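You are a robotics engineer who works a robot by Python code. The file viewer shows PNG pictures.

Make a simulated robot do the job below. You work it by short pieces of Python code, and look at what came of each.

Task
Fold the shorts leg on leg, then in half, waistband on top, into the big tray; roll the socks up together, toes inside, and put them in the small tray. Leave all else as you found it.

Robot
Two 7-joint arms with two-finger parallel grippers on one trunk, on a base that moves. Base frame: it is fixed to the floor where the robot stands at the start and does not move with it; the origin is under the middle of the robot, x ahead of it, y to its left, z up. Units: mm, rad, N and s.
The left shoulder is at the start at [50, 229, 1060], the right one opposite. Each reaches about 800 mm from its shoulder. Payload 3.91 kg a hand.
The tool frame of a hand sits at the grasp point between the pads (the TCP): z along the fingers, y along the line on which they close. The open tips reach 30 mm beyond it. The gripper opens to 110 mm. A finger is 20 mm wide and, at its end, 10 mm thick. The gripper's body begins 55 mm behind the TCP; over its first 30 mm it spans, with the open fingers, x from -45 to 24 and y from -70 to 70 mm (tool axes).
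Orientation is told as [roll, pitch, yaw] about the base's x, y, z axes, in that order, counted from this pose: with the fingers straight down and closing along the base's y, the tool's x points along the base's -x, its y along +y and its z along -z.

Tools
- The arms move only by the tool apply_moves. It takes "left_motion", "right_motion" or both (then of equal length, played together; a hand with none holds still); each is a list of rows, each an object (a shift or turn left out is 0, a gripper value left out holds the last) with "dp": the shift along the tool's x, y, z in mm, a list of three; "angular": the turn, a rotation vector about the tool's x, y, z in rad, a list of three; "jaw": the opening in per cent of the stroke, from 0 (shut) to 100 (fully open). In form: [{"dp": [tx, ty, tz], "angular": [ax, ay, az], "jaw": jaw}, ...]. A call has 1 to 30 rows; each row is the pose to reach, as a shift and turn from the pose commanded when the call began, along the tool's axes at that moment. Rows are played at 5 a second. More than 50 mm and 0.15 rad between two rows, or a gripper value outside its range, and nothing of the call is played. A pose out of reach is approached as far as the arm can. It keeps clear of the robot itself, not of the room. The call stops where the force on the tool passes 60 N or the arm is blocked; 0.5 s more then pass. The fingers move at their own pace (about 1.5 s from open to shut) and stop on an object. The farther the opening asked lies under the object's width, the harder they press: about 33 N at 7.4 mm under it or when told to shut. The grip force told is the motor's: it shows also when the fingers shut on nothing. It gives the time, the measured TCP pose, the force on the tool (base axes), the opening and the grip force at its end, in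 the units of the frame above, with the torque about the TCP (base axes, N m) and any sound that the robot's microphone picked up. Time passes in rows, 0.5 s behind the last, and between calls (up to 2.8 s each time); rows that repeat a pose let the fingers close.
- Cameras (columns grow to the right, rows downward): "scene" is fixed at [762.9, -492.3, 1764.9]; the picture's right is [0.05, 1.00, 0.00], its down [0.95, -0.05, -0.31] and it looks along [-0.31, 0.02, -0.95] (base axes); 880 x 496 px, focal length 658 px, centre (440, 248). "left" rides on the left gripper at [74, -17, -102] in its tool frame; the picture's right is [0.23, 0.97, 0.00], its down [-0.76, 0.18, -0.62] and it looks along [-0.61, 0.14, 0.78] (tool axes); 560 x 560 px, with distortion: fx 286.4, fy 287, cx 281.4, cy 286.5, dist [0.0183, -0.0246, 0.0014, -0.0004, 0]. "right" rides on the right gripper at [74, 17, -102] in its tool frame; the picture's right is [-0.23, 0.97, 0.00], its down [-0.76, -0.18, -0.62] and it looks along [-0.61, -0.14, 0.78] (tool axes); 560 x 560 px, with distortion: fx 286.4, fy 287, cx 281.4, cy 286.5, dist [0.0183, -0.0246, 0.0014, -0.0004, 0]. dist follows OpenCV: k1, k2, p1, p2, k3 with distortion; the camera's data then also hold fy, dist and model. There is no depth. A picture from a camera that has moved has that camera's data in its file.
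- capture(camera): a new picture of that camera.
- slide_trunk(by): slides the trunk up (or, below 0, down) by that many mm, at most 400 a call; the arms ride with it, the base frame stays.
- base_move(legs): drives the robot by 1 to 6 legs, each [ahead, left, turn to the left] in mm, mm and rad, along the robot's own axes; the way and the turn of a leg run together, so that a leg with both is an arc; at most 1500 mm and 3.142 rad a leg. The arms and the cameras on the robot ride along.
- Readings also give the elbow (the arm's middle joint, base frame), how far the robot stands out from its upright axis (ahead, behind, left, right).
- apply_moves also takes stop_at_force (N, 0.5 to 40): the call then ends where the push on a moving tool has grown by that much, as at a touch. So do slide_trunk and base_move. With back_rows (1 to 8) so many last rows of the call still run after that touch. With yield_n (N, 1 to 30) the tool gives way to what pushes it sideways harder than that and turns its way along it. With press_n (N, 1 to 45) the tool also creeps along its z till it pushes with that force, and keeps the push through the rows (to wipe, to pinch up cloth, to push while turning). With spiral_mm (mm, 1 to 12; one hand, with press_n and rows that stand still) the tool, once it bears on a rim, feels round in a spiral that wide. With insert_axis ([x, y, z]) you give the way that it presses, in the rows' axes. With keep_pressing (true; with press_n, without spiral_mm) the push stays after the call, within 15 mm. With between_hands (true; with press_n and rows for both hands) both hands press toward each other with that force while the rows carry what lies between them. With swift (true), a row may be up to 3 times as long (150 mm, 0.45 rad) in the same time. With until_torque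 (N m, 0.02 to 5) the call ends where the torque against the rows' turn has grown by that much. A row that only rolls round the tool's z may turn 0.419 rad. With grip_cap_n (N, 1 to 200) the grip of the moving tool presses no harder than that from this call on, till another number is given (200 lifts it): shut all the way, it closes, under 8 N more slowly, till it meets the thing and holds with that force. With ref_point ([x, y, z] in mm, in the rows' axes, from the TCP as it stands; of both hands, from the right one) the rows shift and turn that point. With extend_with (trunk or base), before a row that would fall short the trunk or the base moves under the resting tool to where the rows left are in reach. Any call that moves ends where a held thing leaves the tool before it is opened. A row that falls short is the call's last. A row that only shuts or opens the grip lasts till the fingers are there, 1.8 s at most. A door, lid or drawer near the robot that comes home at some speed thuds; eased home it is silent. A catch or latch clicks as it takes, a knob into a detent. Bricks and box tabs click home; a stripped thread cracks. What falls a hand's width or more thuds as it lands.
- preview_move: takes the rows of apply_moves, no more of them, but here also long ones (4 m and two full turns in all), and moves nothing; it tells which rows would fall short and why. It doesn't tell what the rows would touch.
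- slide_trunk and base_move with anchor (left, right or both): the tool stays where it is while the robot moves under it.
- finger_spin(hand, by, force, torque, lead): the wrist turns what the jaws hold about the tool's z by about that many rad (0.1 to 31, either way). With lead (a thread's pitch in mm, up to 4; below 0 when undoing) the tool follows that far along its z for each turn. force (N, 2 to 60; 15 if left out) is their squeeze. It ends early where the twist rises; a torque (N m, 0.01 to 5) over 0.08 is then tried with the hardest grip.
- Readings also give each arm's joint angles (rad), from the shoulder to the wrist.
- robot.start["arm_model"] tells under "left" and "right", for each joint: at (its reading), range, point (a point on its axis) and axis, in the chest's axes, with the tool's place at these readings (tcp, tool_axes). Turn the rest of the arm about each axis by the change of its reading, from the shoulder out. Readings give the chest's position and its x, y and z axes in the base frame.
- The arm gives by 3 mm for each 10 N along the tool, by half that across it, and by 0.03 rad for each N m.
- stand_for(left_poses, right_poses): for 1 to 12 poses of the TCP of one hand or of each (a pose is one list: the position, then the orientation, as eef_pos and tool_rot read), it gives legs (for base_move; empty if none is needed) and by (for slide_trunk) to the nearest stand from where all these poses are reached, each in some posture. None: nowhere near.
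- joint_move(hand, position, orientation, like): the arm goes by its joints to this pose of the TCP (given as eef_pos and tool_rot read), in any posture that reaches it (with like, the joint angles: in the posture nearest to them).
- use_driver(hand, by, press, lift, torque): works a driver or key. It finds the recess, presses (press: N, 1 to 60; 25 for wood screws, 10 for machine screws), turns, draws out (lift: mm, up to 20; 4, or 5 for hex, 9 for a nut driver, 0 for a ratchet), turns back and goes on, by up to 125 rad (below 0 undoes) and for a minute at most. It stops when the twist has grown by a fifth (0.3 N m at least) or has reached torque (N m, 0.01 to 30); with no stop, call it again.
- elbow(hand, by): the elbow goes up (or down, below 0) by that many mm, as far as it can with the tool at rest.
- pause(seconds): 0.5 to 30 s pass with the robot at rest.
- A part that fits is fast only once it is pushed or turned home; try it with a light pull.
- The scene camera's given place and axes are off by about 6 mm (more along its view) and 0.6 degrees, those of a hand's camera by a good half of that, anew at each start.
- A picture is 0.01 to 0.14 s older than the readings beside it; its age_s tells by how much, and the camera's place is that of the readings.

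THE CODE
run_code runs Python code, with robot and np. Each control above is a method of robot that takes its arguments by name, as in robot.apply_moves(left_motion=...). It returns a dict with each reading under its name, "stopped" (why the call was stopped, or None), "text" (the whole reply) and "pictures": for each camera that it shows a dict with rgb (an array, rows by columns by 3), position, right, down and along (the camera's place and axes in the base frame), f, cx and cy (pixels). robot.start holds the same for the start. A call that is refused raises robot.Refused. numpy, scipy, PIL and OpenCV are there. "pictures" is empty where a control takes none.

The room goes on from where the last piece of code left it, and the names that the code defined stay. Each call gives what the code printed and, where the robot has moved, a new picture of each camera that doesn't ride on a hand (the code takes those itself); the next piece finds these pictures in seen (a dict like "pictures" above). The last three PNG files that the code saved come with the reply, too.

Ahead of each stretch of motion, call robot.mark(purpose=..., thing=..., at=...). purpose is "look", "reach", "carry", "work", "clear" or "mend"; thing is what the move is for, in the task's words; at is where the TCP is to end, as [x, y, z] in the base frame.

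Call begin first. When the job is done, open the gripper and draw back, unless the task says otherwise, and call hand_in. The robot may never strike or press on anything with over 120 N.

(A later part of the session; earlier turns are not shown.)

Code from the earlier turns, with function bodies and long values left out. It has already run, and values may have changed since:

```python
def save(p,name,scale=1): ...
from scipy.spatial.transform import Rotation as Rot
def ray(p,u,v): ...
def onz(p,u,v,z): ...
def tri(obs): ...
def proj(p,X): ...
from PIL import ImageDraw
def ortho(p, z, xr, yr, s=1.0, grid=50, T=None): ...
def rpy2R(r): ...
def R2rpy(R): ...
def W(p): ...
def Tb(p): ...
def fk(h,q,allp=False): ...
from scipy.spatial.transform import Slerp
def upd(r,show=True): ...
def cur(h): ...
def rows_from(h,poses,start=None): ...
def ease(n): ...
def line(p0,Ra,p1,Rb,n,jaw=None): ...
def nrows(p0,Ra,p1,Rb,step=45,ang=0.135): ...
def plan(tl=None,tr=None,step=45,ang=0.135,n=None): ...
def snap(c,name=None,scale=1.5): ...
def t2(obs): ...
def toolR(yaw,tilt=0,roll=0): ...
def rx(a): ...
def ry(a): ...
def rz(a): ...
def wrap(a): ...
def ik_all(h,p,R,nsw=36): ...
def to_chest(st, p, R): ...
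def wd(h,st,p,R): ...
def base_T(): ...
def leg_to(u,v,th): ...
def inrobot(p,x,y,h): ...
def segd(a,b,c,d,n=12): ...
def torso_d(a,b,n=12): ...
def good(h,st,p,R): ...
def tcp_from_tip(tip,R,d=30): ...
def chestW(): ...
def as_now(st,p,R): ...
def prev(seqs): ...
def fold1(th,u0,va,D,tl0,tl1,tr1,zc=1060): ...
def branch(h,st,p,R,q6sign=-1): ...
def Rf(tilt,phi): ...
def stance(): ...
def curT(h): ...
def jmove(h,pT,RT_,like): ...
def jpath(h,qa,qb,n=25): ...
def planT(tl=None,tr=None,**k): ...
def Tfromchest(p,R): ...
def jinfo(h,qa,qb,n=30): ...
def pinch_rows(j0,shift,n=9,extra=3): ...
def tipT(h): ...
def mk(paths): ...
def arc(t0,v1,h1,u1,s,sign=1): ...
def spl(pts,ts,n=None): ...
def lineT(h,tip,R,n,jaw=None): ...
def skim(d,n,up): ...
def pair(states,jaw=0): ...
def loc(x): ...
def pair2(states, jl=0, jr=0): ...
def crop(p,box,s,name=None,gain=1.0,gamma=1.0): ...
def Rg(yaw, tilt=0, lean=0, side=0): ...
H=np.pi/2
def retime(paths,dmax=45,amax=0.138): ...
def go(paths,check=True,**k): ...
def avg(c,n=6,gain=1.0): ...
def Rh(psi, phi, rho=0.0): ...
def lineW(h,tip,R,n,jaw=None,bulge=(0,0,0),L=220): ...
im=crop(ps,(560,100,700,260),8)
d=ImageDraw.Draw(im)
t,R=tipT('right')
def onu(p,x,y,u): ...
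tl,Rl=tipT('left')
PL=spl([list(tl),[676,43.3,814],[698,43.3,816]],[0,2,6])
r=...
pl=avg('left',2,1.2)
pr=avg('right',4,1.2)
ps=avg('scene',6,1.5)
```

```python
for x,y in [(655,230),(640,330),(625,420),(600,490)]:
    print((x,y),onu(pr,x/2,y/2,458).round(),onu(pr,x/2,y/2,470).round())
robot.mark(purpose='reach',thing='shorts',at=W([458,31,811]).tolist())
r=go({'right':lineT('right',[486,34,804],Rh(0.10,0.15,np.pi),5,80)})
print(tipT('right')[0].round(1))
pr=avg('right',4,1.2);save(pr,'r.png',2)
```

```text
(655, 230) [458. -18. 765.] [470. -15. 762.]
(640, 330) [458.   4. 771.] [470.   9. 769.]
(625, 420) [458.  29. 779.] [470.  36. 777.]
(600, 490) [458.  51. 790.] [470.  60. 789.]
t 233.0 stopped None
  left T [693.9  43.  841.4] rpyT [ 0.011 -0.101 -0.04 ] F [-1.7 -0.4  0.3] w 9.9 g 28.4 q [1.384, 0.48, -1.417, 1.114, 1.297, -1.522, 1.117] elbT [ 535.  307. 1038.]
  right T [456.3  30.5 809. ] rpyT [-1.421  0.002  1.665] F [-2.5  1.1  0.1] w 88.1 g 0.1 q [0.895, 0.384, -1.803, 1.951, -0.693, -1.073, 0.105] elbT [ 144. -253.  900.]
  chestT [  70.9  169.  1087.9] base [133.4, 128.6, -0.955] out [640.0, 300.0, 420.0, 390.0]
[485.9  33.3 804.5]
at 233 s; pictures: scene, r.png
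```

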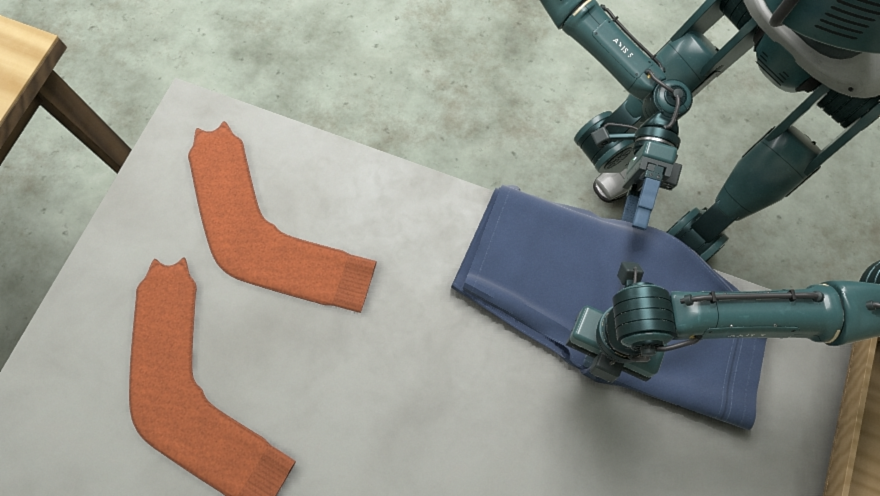

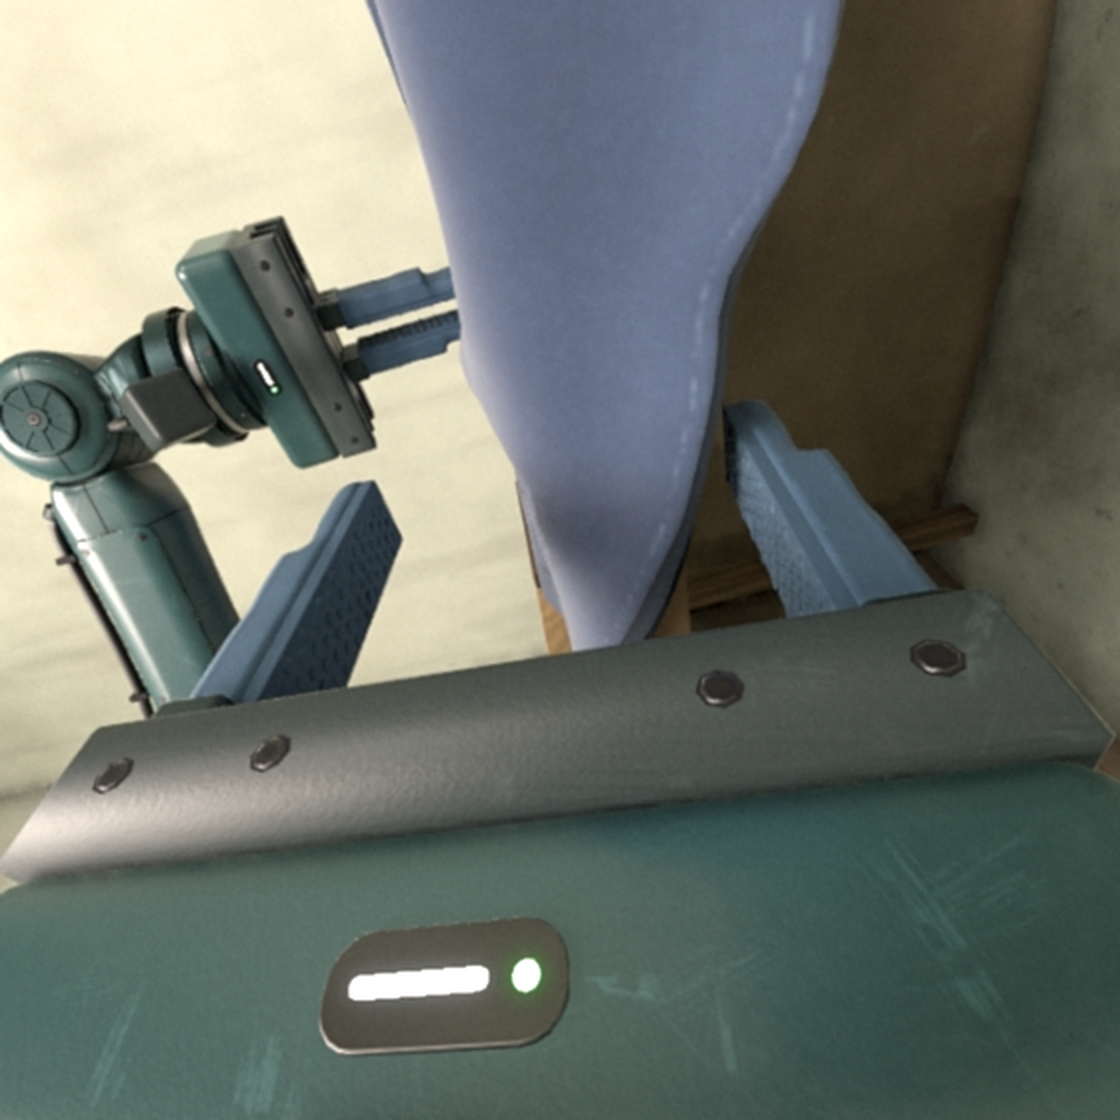

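```python
for x,y in [(737,272),(718,400),(700,500),(680,565)]:
    print((x,y),[onu(pr,x/2,y/2,u).round().tolist() for u in (450,460,470)])
robot.mark(purpose='work',thing='shorts',at=W([458,31,813]).tolist())
t,R=tipT('right')
rows=[(t+np.array([2.,0,4.])*min(1,(i+1)/6),R,float(max(0,80-(i+1)*13))) for i in range(9)]
r=go({'right':rows})
print(tipT('right')[0].round(1))
pr=avg('right',4,1.2);save(pr,'r.png',2)
```

```text
(737, 272) [[450.0, -21.0, 772.0], [460.0, -17.0, 768.0], [470.0, -13.0, 764.0]]
(718, 400) [[450.0, -0.0, 775.0], [460.0, 6.0, 772.0], [470.0, 11.0, 768.0]]
(700, 500) [[450.0, 20.0, 779.0], [460.0, 29.0, 776.0], [470.0, 37.0, 773.0]]
(680, 565) [[450.0, 37.0, 785.0], [460.0, 47.0, 782.0], [470.0, 57.0, 780.0]]
t 236.7 stopped None
  left T [693.9  43.  841.4] rpyT [ 0.011 -0.101 -0.038] F [-1.6 -0.3  0.1] w 9.9 g 28.7 q [1.384, 0.48, -1.417, 1.114, 1.297, -1.522, 1.117] elbT [ 534.  308. 1038.]
  right T [457.   31.2 812.4] rpyT [-1.424 -0.004  1.665] F [-5.4  1.1 -0.7] w 8.7 g 33.2 q [0.897, 0.382, -1.796, 1.957, -0.686, -1.073, 0.099] elbT [ 144. -253.  900.]
  chestT [  70.8  169.  1087.9] base [133.4, 128.6, -0.955] out [640.0, 300.0, 420.0, 390.0]
[486.6  34.  808. ]
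at 237 s; pictures: scene, r.png
```

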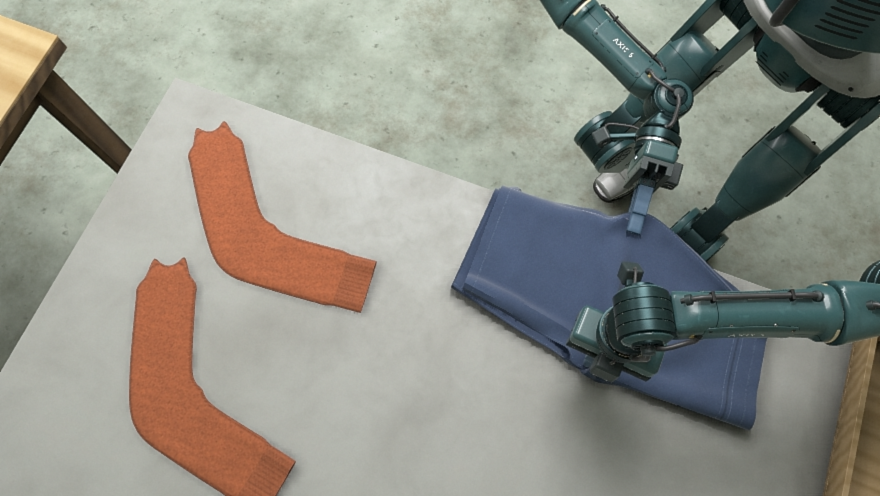

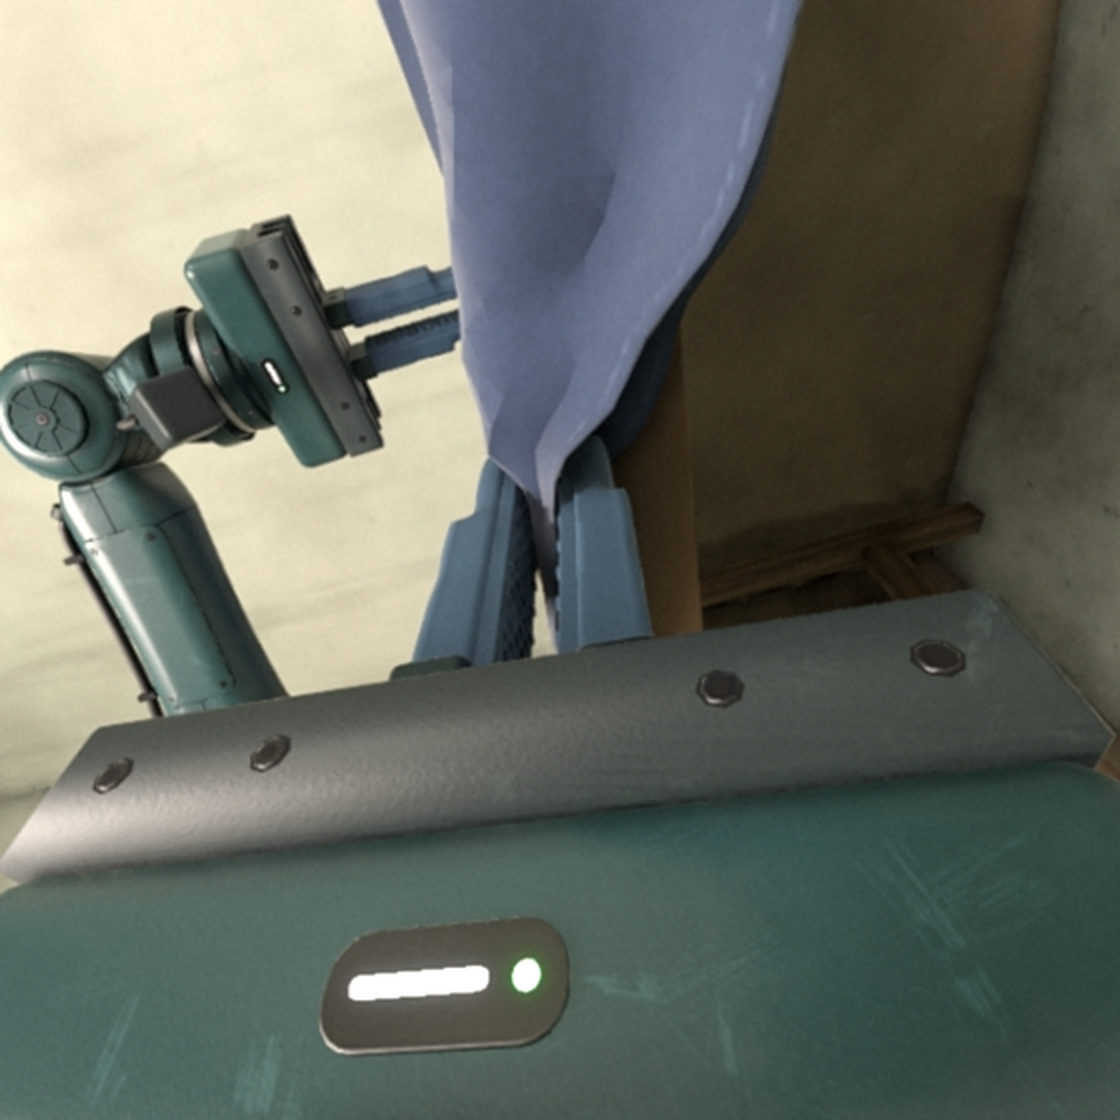

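```python
pr=avg('right',12,1.0)
crop(pr,(220,130,380,340),6,'r.png',2.0,0.6)
ps=avg('scene',10,1.0)
crop(ps,(590,180,700,270),10,'s.png',1.6,0.9)
pl=avg('left',4,1.2);save(pl,'l.png',1.5)
```

```text
at 237 s; pictures: r.png, s.png, l.png
```

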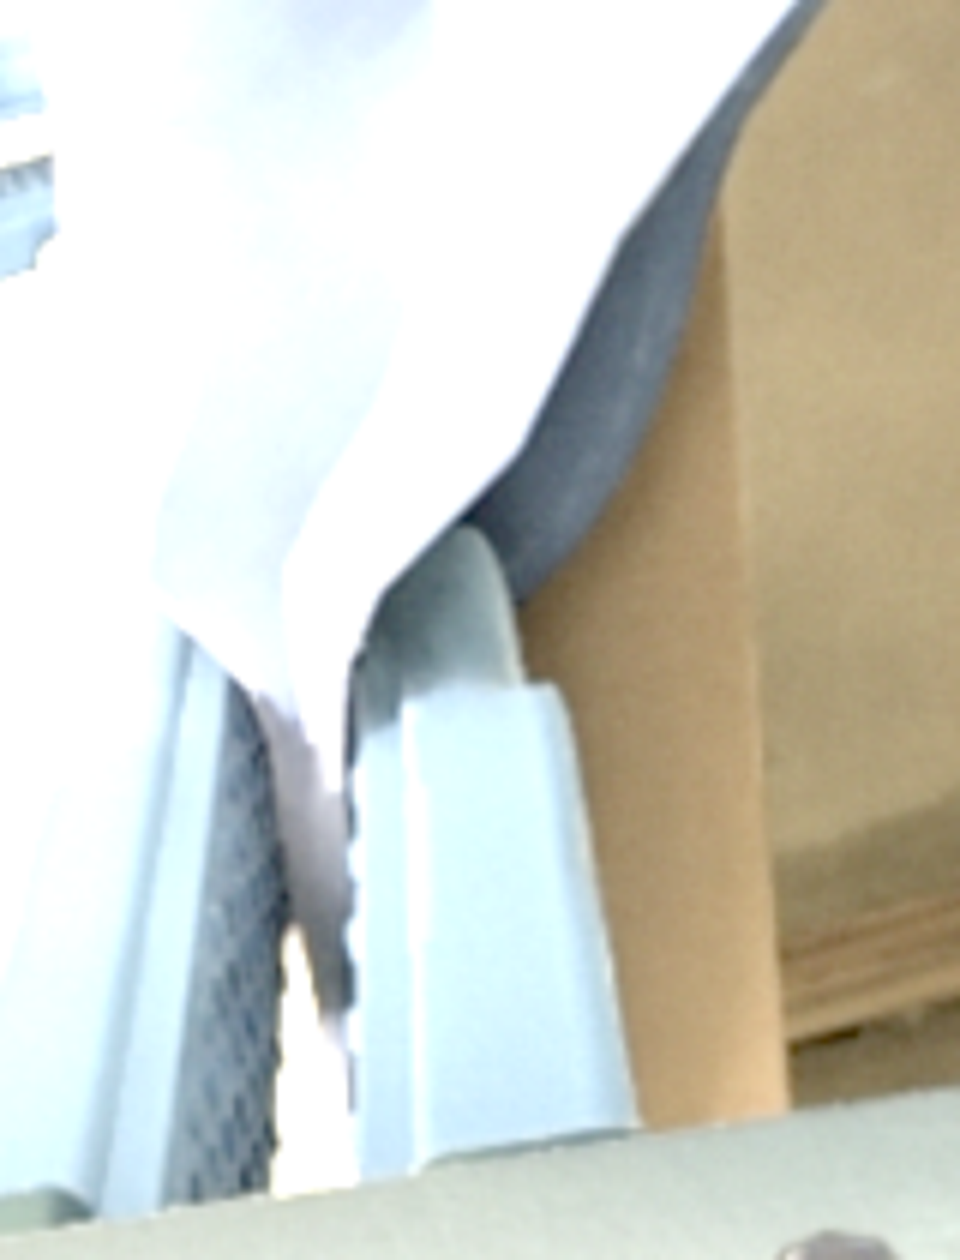

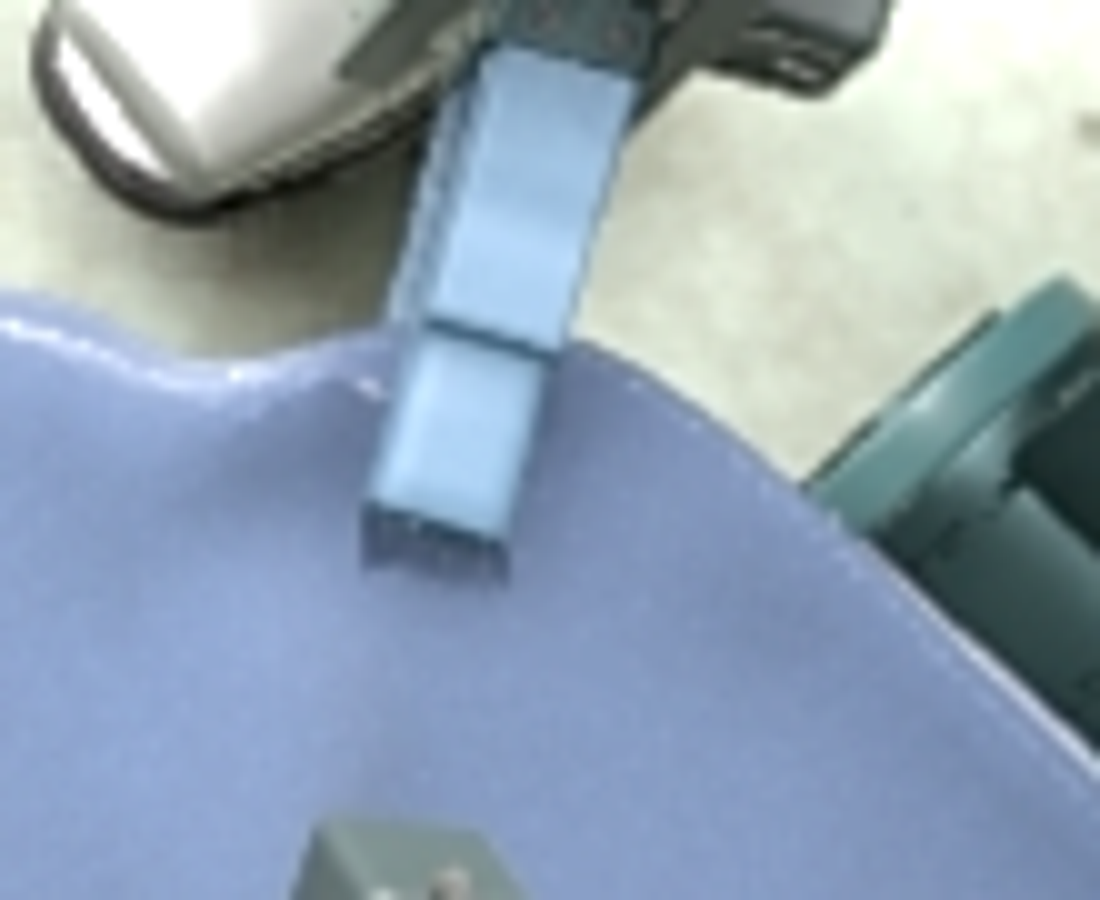

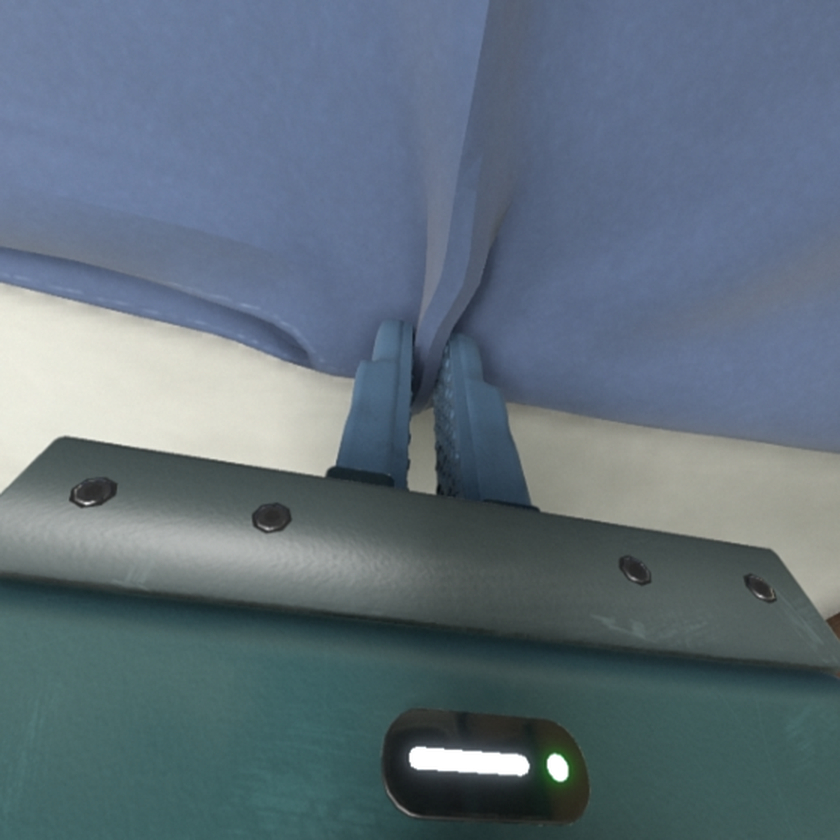

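```python
robot.mark(purpose='work',thing='shorts',at=W([692,43,910]).tolist())
tl,Rl=tipT('left'); tr,Rr=tipT('right')
r=go({'left':line(tl,Rl,tl+[-3,0,70],Rg(-0.036,0,0.18),6,0),'right':line(tr,Rr,tr+[-4,0,70],Rh(0.1,0.2,np.pi),6,0)})
pr=avg('right',6,1.0);crop(pr,(100,0,460,360),3,'r.png',1.3,0.8)
pl=avg('left',2,1.2);save(pl,'l.png',1.5)
```

```text
t 238.3 stopped None
  left T [689.2  44.6 910.5] rpyT [ 0.    -0.183 -0.038] F [-1.  -0.3 -1.1] w 9.9 g 28.1 q [1.478, 0.529, -1.377, 1.255, 1.278, -1.618, 1.19] elbT [ 539.  322. 1066.]
  right T [454.9  31.5 884.2] rpyT [-1.37   0.004  1.674] F [-1.2  0.7 -0.8] w 7.5 g 30.4 q [1.04, 0.396, -1.717, 2.154, -0.387, -1.171, -0.079] elbT [ 163. -268.  937.]
  chestT [  71.2  169.  1087.8] base [133.4, 128.6, -0.955] out [630.0, 300.0, 440.0, 390.0]
at 239 s; pictures: scene, r.png, l.png
```

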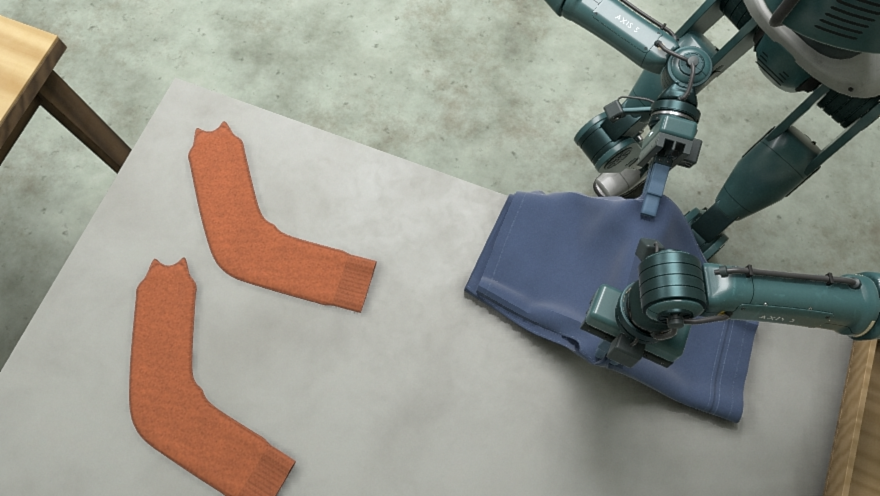

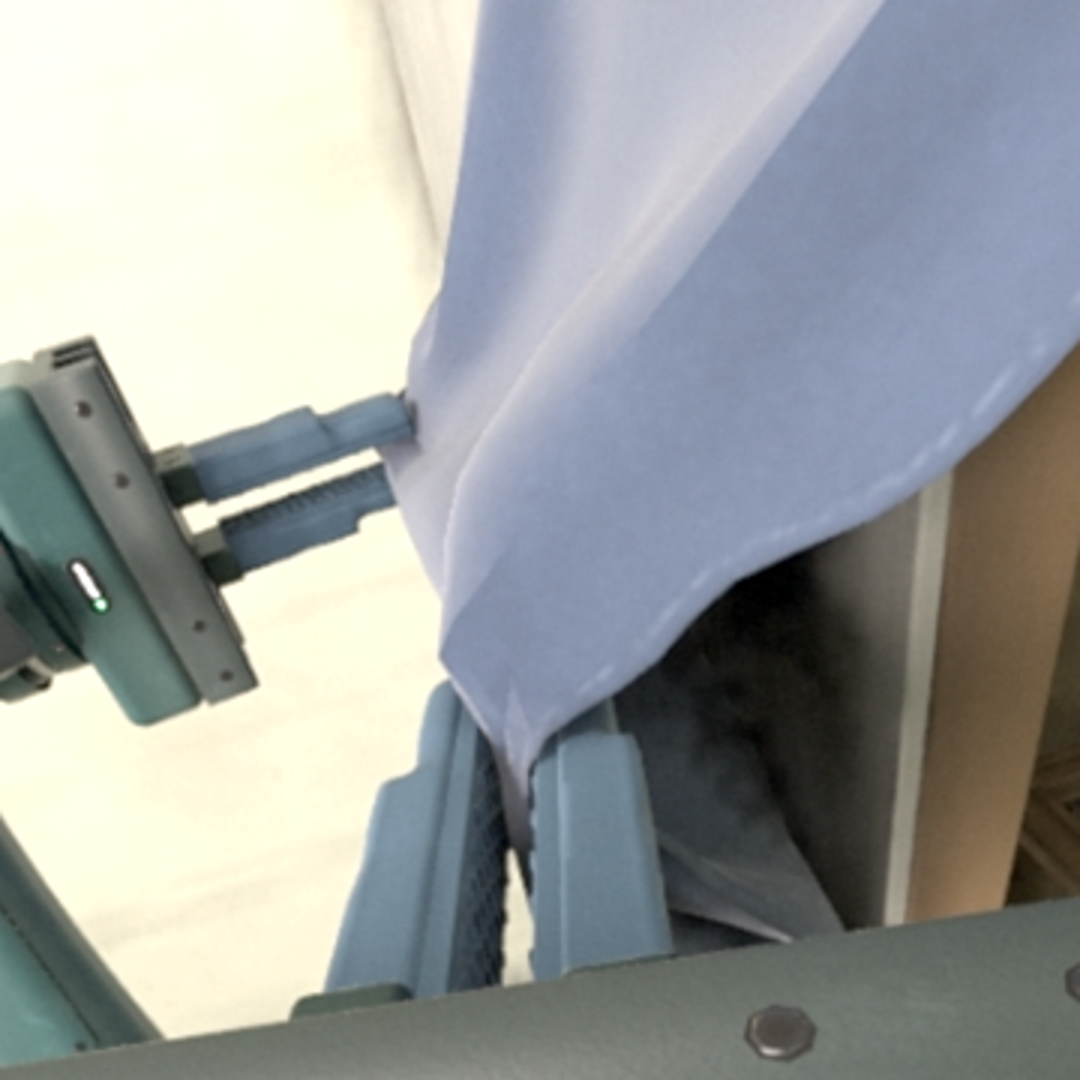

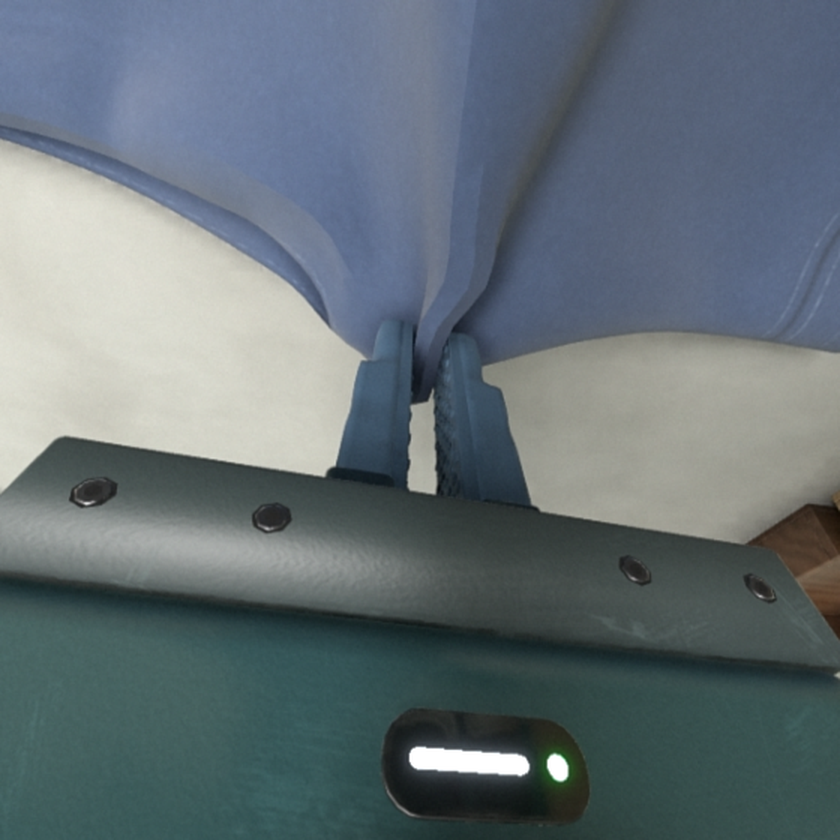

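```python
pr=avg('right',16,1.0);crop(pr,(240,150,420,330),6,'r.png',1.9,0.55)
```

```text
at 239 s; pictures: r.png
```

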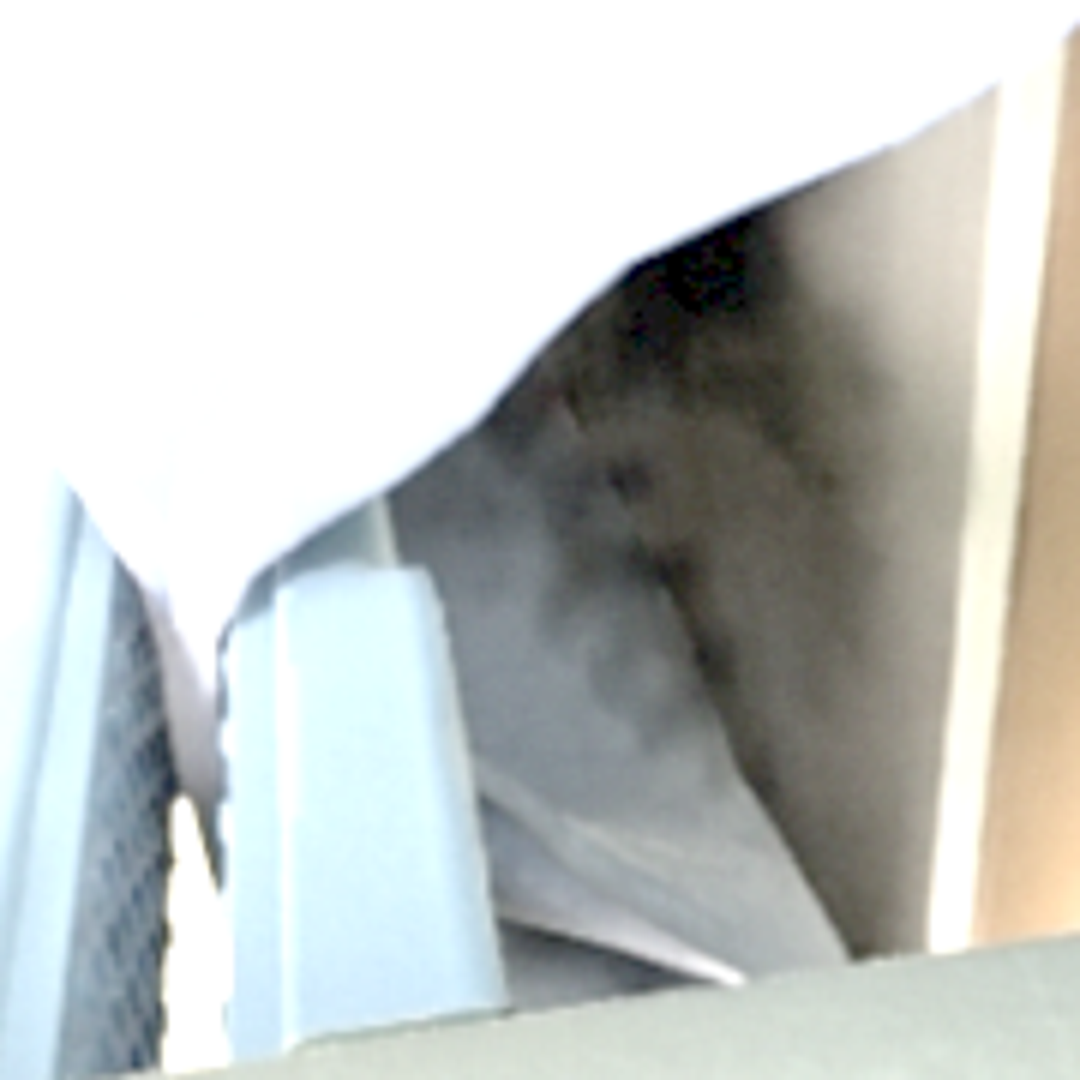

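```python
def RR_(al,phi,rho):   # right hand: ridge heading al, pitch phi, roll about the ridge rho
    d=np.array([np.cos(al),np.sin(al),0])
    if rho==0: return Rh(al+0.1,phi,np.pi)
    return Rh(al+0.1*np.cos(rho),phi,np.pi+rho)
def RL_(al,tilt,rho):  # left hand: tilt = fingers toward the ridge heading, rho = fingers toward the waist side
    return rz(al)@Rg(-0.036,0,tilt,rho)
poses=[((485,486,1100),RR_(H,0.3,0.0),(485,697,1090),RL_(H,0.15,0.1)),
       ((530,486,1035),RR_(H,0.35,0.3),(530,697,1027),RL_(H,0.15,0.2)),
       ((650,486,935),RR_(H,0.6,0.9),(650,697,930),RL_(H,0.2,0.3)),
       ((778,486,830),RR_(H,0.85,1.4),(778,697,826),RL_(H,0.25,0.2))]
res=[]
for th in (-0.3,-0.15,0,0.15,0.3):
  for u0 in (160,190,220,250):
    for v0 in (240,280,320,360):
      s2=(u0,v0,th,1087);ms=[];ok=True
      for tr_,Rr_,tl_,Rl_ in poses:
        gl=branch('left',s2,tcp_from_tip(np.array(tl_,float),Rl_),Rl_);gr=branch('right',s2,tcp_from_tip(np.array(tr_,float),Rr_),Rr_)
        if not gl or not gr: ok=False;break
        ms+= [round(gl[0][0]),round(gr[0][0])]
      if ok: res.append((min(ms),th,u0,v0,ms,round(wd('left',s2,tcp_from_tip(np.array(tl_,float),Rl_),Rl_)),round(wd('right',s2,tcp_from_tip(np.array(tr_,float),Rr_),Rr_))))
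for x in sorted(res,reverse=True)[:25]: print(x)
```

```text
(22, 0.3, 250, 280, [28, 22, 50, 35, 66, 112, 70, 123], 606, 501)
(21, 0.15, 220, 360, [25, 21, 52, 41, 68, 128, 88, 118], 589, 525)
(21, 0, 250, 240, [29, 88, 21, 98, 42, 90, 94, 27], 551, 590)
(17, -0.15, 250, 320, [27, 66, 17, 88, 26, 97, 79, 34], 500, 582)
(14, 0.15, 220, 320, [14, 38, 35, 57, 64, 134, 89, 105], 594, 542)
(9, 0.15, 220, 280, [9, 58, 32, 76, 57, 122, 89, 91], 601, 560)
(8, 0.15, 250, 320, [8, 22, 34, 40, 55, 122, 86, 111], 565, 515)
(7, 0, 190, 360, [7, 63, 33, 88, 52, 122, 87, 76], 585, 587)
(6, 0, 220, 280, [6, 81, 8, 102, 50, 101, 89, 38], 569, 594)
(5, 0, 250, 280, [12, 65, 5, 84, 40, 104, 93, 60], 540, 569)
(4, 0.15, 250, 360, [15, 4, 47, 22, 65, 106, 86, 123], 560, 498)
(2, -0.3, 250, 360, [33, 49, 25, 94, 30, 89, 79, 2], 465, 598)
(1, 0.15, 250, 240, [1, 67, 14, 83, 55, 110, 89, 83], 583, 557)
(0, 0.3, 250, 320, [34, 0, 51, 15, 66, 94, 87, 134], 599, 481)
(0, 0.15, 220, 240, [0, 80, 25, 98, 51, 109, 27, 68], 611, 581)
at 239 s; pictures: none, as the robot has not moved
```

```python
s2=(220,300,0.05,1087)
for tr_,Rr_,tl_,Rl_ in poses:
    gl=branch('left',s2,tcp_from_tip(np.array(tl_,float),Rl_),Rl_);gr=branch('right',s2,tcp_from_tip(np.array(tr_,float),Rr_),Rr_)
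    print([(round(g[0]),g[1].round(2).tolist(),g[2].round().tolist()) for g in gl[:1]],[(round(g[0]),g[1].round(2).tolist()) for g in gr[:1]])
poses=[((485,486,1095),RR_(H,0.3,0.0),(485,697,1085),RL_(H,0.15,-0.2)),
       ((530,486,1035),RR_(H,0.35,0.3),(530,697,1027),RL_(H,0.1,-0.1)),
       ((650,486,935),RR_(H,0.6,0.9),(650,697,930),RL_(H,0.1,0.2)),
       ((778,486,830),RR_(H,0.85,1.4),(778,697,826),RL_(H,0.25,0.2))]
res=[]
for zt in (1087,1150):
 for th in (-0.15,0,0.15,0.3):
  for u0 in (190,220,250,280):
    for v0 in (240,280,320):
      s2=(u0,v0,th,zt);ms=[];ok=True
      for tr_,Rr_,tl_,Rl_ in poses:
        gl=branch('left',s2,tcp_from_tip(np.array(tl_,float),Rl_),Rl_);gr=branch('right',s2,tcp_from_tip(np.array(tr_,float),Rr_),Rr_)
        if not gl or not gr: ok=False;break
        ms+= [round(gl[0][0]),round(gr[0][0])]
      if ok: res.append((min(ms),zt,th,u0,v0,ms,round(wd('left',s2,tcp_from_tip(np.array(tl_,float),Rl_),Rl_)),round(wd('right',s2,tcp_from_tip(np.array(tr_,float),Rr_),Rr_))))
for x in sorted(res,reverse=True)[:25]: print(x)
```

```text
[] [(63, [2.62, 0.17, -2.21, 2.2, -1.34, -0.48, 2.07])]
[(13, [2.65, 1.18, -2.34, 1.95, 1.98, -1.94, 2.11], [123.0, 511.0, 109.0])] [(83, [2.19, 0.28, -2.08, 2.1, -1.54, -0.19, 2.22])]
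[(54, [2.1, 0.86, -2.22, 1.5, 1.88, -1.74, 1.95], [242.0, 453.0, 99.0])] [(115, [1.53, 0.31, -1.6, 1.64, 1.89, -0.6, -1.12])]
[(86, [1.65, 0.52, -2.01, 0.82, 1.69, -1.58, 1.73], [328.0, 367.0, 13.0])] [(76, [1.37, -0.02, -1.52, 0.84, 1.92, -0.95, -1.04])]
(31, 1150, 0, 280, 240, [31, 61, 38, 92, 65, 89, 105, 36], 533, 579)
(31, 1087, 0, 280, 240, [39, 61, 31, 91, 50, 91, 90, 45], 523, 566)
(30, 1150, 0.15, 220, 320, [34, 30, 63, 58, 88, 132, 86, 99], 603, 556)
(27, 1087, 0, 250, 240, [33, 87, 29, 98, 49, 90, 94, 27], 551, 590)
(24, 1087, -0.15, 280, 280, [38, 41, 36, 85, 53, 86, 81, 24], 482, 575)
(21, 1087, 0.3, 250, 280, [31, 21, 70, 35, 75, 112, 70, 123], 606, 501)
(19, 1087, -0.15, 280, 320, [22, 37, 19, 69, 38, 99, 80, 53], 471, 556)
(17, 1087, 0.15, 220, 320, [17, 37, 56, 57, 77, 134, 89, 105], 594, 542)
(14, 1150, 0, 250, 280, [14, 58, 26, 85, 67, 101, 110, 50], 549, 582)
(14, 1087, -0.15, 250, 320, [25, 65, 14, 88, 44, 97, 79, 34], 500, 582)
(13, 1150, 0, 220, 280, [13, 74, 29, 103, 82, 99, 107, 17], 578, 607)
(13, 1087, 0.15, 280, 240, [13, 55, 17, 68, 63, 110, 93, 89], 554, 533)
(11, 1150, 0, 280, 280, [11, 43, 23, 68, 65, 103, 103, 67], 521, 558)
(11, 1087, 0.3, 280, 240, [11, 35, 53, 46, 78, 116, 89, 113], 588, 500)
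(11, 1087, 0, 250, 280, [16, 64, 11, 84, 46, 104, 93, 60], 540, 569)
(10, 1150, 0, 250, 240, [34, 81, 40, 98, 64, 88, 112, 10], 560, 603)
(10, 1087, 0.3, 280, 280, [25, 10, 50, 22, 79, 93, 89, 126], 577, 476)
(10, 1087, 0, 280, 280, [22, 50, 10, 67, 46, 105, 90, 74], 511, 543)
(9, 1150, 0.15, 280, 240, [9, 48, 29, 70, 83, 108, 111, 82], 563, 548)
(8, 1150, 0.15, 250, 240, [8, 60, 31, 84, 81, 108, 107, 74], 591, 571)
(7, 1087, 0, 220, 280, [7, 80, 15, 102, 62, 101, 89, 38], 569, 594)
(6, 1150, -0.15, 280, 280, [6, 41, 14, 85, 59, 84, 100, 14], 492, 588)
(4, 1087, 0.15, 250, 240, [4, 66, 23, 83, 61, 110, 89, 83], 583, 557)
(3, 1087, 0.15, 220, 280, [3, 57, 49, 76, 76, 122, 89, 91], 601, 560)
(2, 1150, 0.3, 280, 280, [37, 2, 61, 23, 90, 102, 105, 121], 586, 492)
at 239 s; pictures: none, as the robot has not moved
```

```python
def relmap(tip,R,stF):
    # pose given in table frame for the stand stF -> same robot-relative pose at the present stand
    s0=stance();A=rz(s0[2]-stF[2])
    p=A@(np.asarray(tip,float)-[stF[0],stF[1],stF[3]])+[s0[0],s0[1],s0[3]]
    return p,A@R
tl,Rl=tipT('left'); tr,Rr=tipT('right');print(tl,tr,np.linalg.norm(tl-tr))
def seg(a,b,n): return line(a[0],a[1],np.asarray(b[0],float),b[1],n,0) if False else [(np.asarray(a[0])+(np.asarray(b[0])-a[0])*s,Slerp([0,1],Rot.from_matrix([a[1],b[1]]))(s).as_matrix(),0) for s in np.arange(1,n+1)/n]
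def trial(stF,keys,dz=0):
    L=[(tl,Rl),(np.array([680,44,1075.-dz]),RL_(0,0.4,0))];Rr_=[(tr,Rr),(np.array([469,34,1075.-dz]),RR_(0,0.6,0))]
    for a,Ra,b,Rb in keys:
        Rr_.append(relmap(a,Ra,stF));L.append(relmap(b,Rb,stF))
    ns=[4,10,3,5,6]
    P={'left':sum([seg(L[i],L[i+1],ns[i]) for i in range(5)],[]),'right':sum([seg(Rr_[i],Rr_[i+1],ns[i]) for i in range(5)],[])}
    return robot.preview_move(**mk(P))['text']
keys=[((480,486,1090),RR_(H,0.6,0.0),(480,697,1085),RL_(H,0.5,-0.1)),
       ((530,486,1035),RR_(H,0.65,0.2),(530,697,1027),RL_(H,0.42,0.0)),
       ((650,486,935),RR_(H,0.75,0.7),(650,697,930),RL_(H,0.3,0.2)),
       ((778,486,830),RR_(H,0.9,1.3),(778,697,826),RL_(H,0.25,0.2))]
for stF in ((220,300,0.1,1087),(230,270,0.1,1087),(220,320,0.15,1087),(250,260,0.1,1087),(200,300,0.0,1087)):
    print(stF,trial(stF,keys))
```

```text
[694.68738592  44.39379308 881.00093467] [484.14540872  34.53448559 878.21655624] 210.79108821107212
(220, 300, 0.1, 1087) every row is in reach
(230, 270, 0.1, 1087) left hand would fall short: row 14 (row 14: joint 1, 6 at its end (1 is at the shoulder); short by 21.0 mm and 0.052 rad; another posture of the arm reaches the last pose; with extend_with the robot looks for a place from which the rows are in reach)
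(220, 320, 0.15, 1087) every row is in reach
(250, 260, 0.1, 1087) left hand would fall short: row 13, 14, 15 (row 13: joint 1, 6 at its end (1 is at the shoulder); short by 6.0 mm and 0.017 rad; another posture of the arm reaches the last pose; with extend_with the robot looks for a place from which the rows are in reach)
(200, 300, 0.0, 1087) left hand would fall short: row 14, 15 (row 14: joint 1, 6 at its end (1 is at the shoulder); short by 27.0 mm and 0.087 rad; another posture of the arm reaches the last pose; with extend_with the robot looks for a place from which the rows are in reach)
at 239 s; pictures: scene
```

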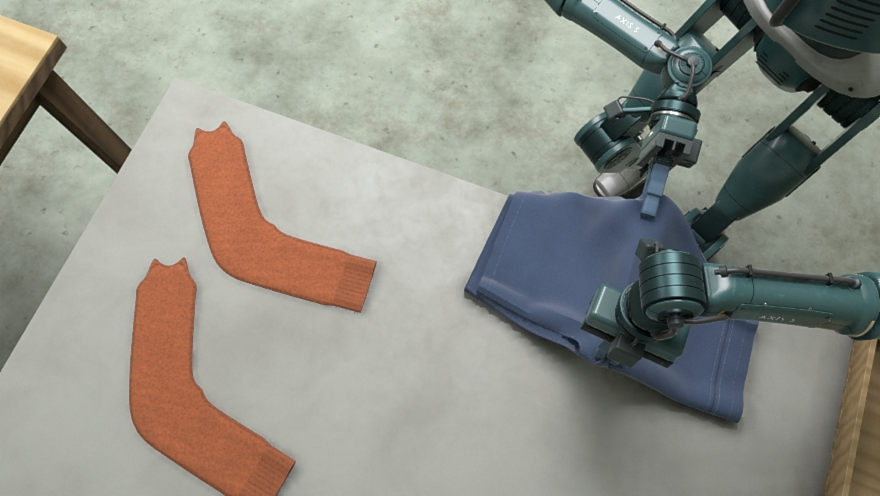

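```python
robot.mark(purpose='work',thing='shorts',at=W([670,44,1103]).tolist())
r=go({'left':line(tl,Rl,np.array([683,44,1075.]),RL_(0,0.38,0),11,0),'right':line(tr,Rr,np.array([470,34,1075.]),RR_(0,0.55,0),11,0)})
for h in ('left','right'): print(h,tipT(h)[0].round(1))
pr=avg('right',4,1.2);save(pr,'r.png',1.5)
pl=avg('left',2,1.2);save(pl,'l.png',1.5)
ps=avg('scene',4,1.0);crop(ps,(520,80,880,440),3,'s.png',1.5,0.9)
```

```text
t 241.2 stopped None
  left T [ 671.4   42.8 1102.6] rpyT [ 0.017 -0.377 -0.037] F [-2.5 -0.1 -1.3] w 9.9 g 27.9 q [1.84, 0.48, -1.372, 1.276, 1.33, -1.852, 1.218] elbT [ 529.  311. 1167.]
  right T [ 444.9   30.8 1090.6] rpyT [-1.024e+00  1.000e-03  1.674e+00] F [ 0.3  0.7 -1.8] w 6.1 g 26.5 q [1.583, 0.281, -1.197, 2.208, 0.831, -1.527, -0.377] elbT [ 225. -266. 1098.]
  chestT [  71.3  169.1 1087.2] base [133.4, 128.6, -0.955] out [610.0, 300.0, 420.0, 360.0]
left [ 682.4   42.9 1074.7]
right [ 470.4   33.5 1075. ]
at 246 s; pictures: scene, r.png, l.png, s.png
```

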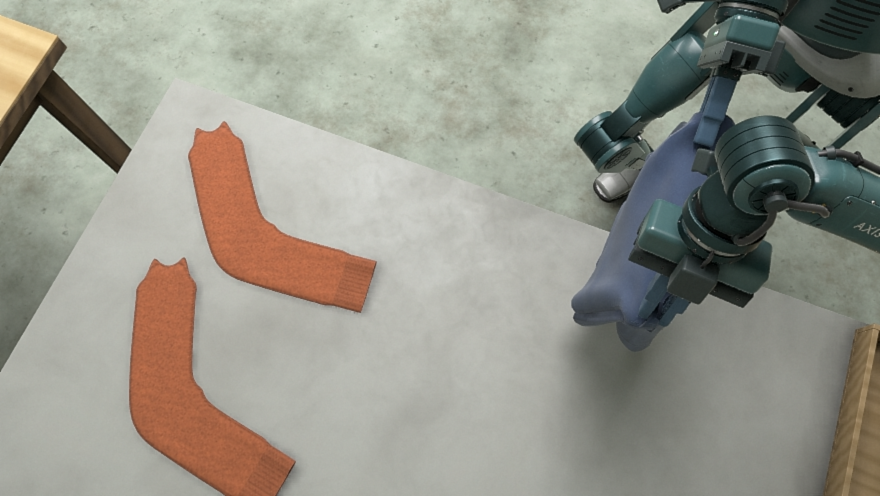

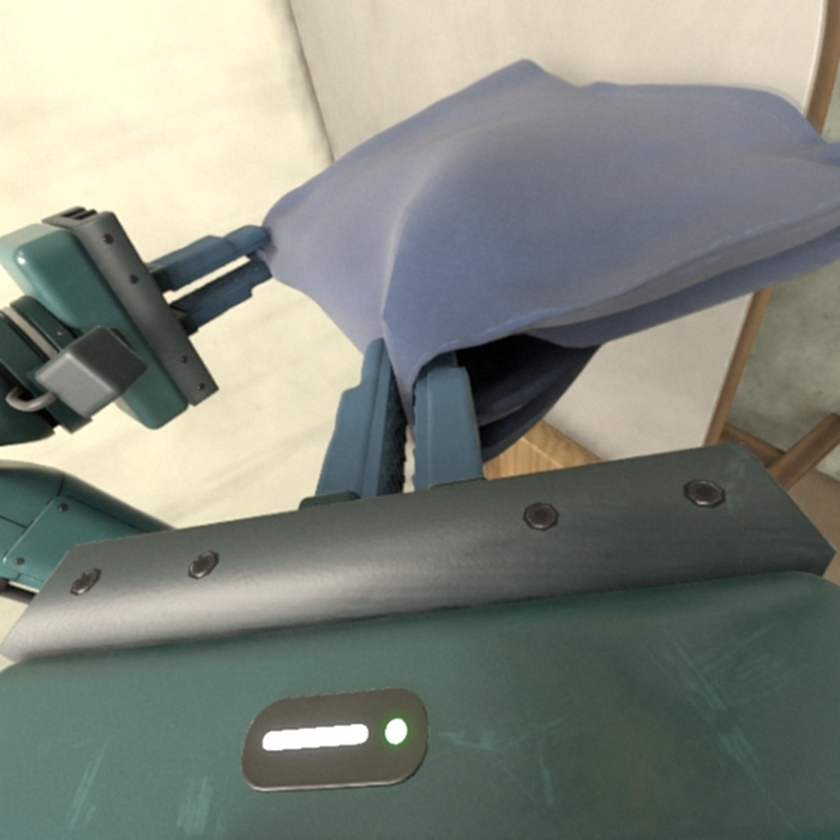

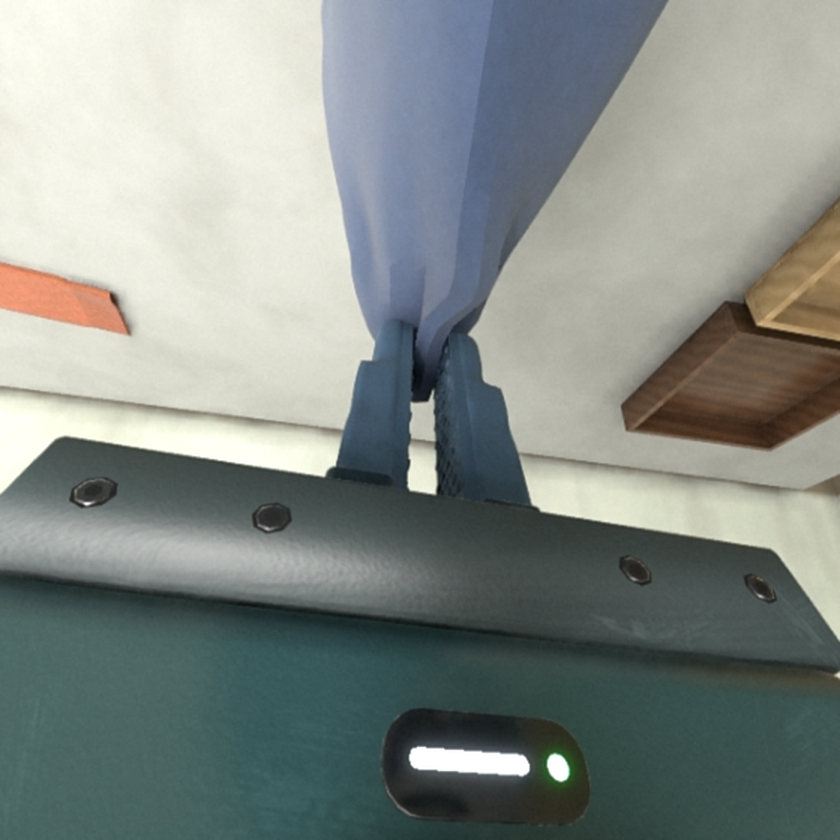

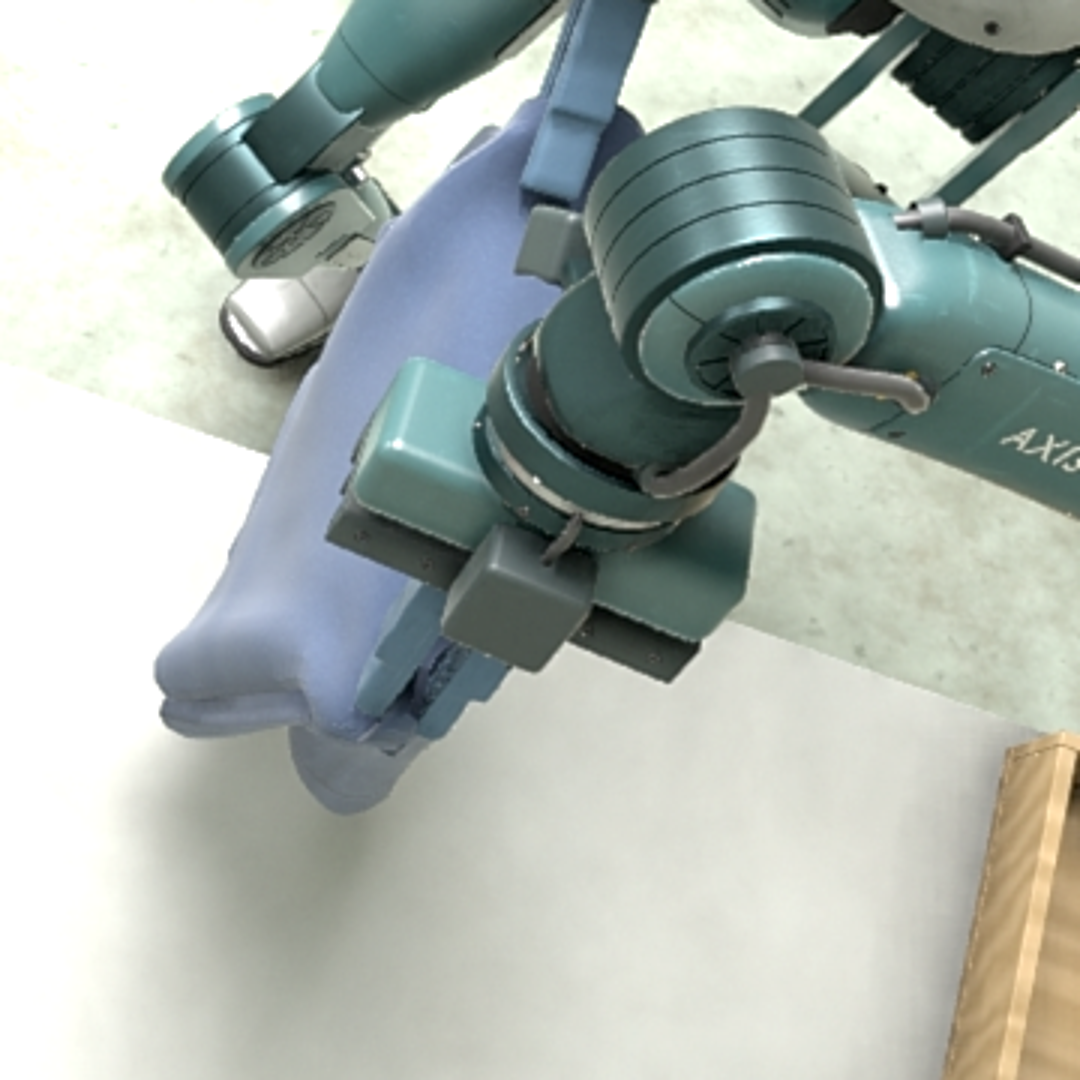

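```python
print(t2([(ps,573,303),(pr,527/1.5,60/1.5)]))
stF=(220,310,0.12,1087)
tl,Rl=tipT('left'); tr,Rr=tipT('right')
def ridge_path(keysR,keysL,ts,Ls=212.):
    # keys: lists of (tip,R); centre, heading and height are splined, spacing is kept
    K=[]
    for (a,Ra),(b,Rb) in zip(keysR,keysL):
        d=np.asarray(b)-np.asarray(a);K.append(list((np.asarray(a)+np.asarray(b))/2)+[np.arctan2(d[1],d[0]),np.arcsin(d[2]/np.linalg.norm(d)),np.linalg.norm(d)])
    K=np.array(K);K=np.c_[K,ts];P=spl(K,ts)
    sR=Slerp(ts,Rot.from_matrix([k[1] for k in keysR]));sL=Slerp(ts,Rot.from_matrix([k[1] for k in keysL]))
    out={'left':[],'right':[]}
    for p in P:
        d=np.array([np.cos(p[3])*np.cos(p[4]),np.sin(p[3])*np.cos(p[4]),np.sin(p[4])])*p[5]/2;s=np.clip(p[6],ts[0],ts[-1])
        out['left'].append((p[:3]+d,sL(s).as_matrix(),0));out['right'].append((p[:3]-d,sR(s).as_matrix(),0))
    return out
k1R=relmap((480,486,1092),RR_(H,0.6,0.0),stF);k1L=relmap((480,698,1088),RL_(H,0.5,-0.1),stF)
paths=ridge_path([(tr,Rr),k1R],[(tl,Rl),k1L],[0,12])
robot.mark(purpose='carry',thing='shorts',at=W([470,690,1115]).tolist())
r=go(paths)
if r is not None and not r['stopped']:
    print('out',r.get('stands out'))
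    if r['stands out'][2]<600 and r['right_gripper_width']>4.5:
        r=upd(robot.base_move(legs=[leg_to(*stF[:3])]))
        print(base_T(),tipT('left')[0].round(1),tipT('right')[0].round(1))
pr=snap('right','r.png',1.5);pl=snap('left','l.png',1.5)
```

```text
(array([633.2, -31.5, 877.5]), [7.8, 7.8])
t 248.4 stopped None
  left T [ 502.5  310.4 1113.9] rpyT [-0.1   -0.498  0.932] F [-2.4 -2.3 -1.3] w 7.5 g 20.3 q [2.834, 1.108, -2.194, 2.269, 1.88, -2.009, 2.353] elbT [ 416.  545. 1230.]
  right T [ 372.2  131.2 1109.8] rpyT [-0.972 -0.005  2.59 ] F [ 0.7  3.3 -2. ] w 5.8 g 25.4 q [1.499, 0.257, -1.028, 2.159, 1.466, -1.131, -1.182] elbT [ 229. -262. 1076.]
  chestT [  71.3  168.8 1088.1] base [133.4, 128.6, -0.955] out [410.0, 300.0, 570.0, 360.0]
out [410.0, 300.0, 570.0, 360.0]
t 251.2 stopped None
  left T [ 484.2  678.4 1114.1] rpyT [-0.098 -0.499  1.567] F [-0.5 -2.7 -1.3] w 4.2 g 9.6 q [2.833, 1.108, -2.194, 2.267, 1.878, -2.011, 2.351] elbT [ 276.  816. 1230.]
  right T [ 486.1  456.6 1109.7] rpyT [-0.972 -0.005 -3.056] F [-1.4  3.1 -1.9] w 5.6 g 24.9 q [1.499, 0.258, -1.03, 2.159, 1.466, -1.131, -1.182] elbT [ 605.   56. 1076.]
  chestT [ 222.1  307.8 1088.2] base [328.7, 191.1, -0.318] out [410.0, 300.0, 570.0, 360.0]
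(np.float64(220.40055248264466), np.float64(309.8168756948933), np.float64(0.10785036480789317)) [ 487.2  692.7 1087.9] [ 483.9  481.3 1092.8]
at 253 s; pictures: scene, r.png, l.png
```

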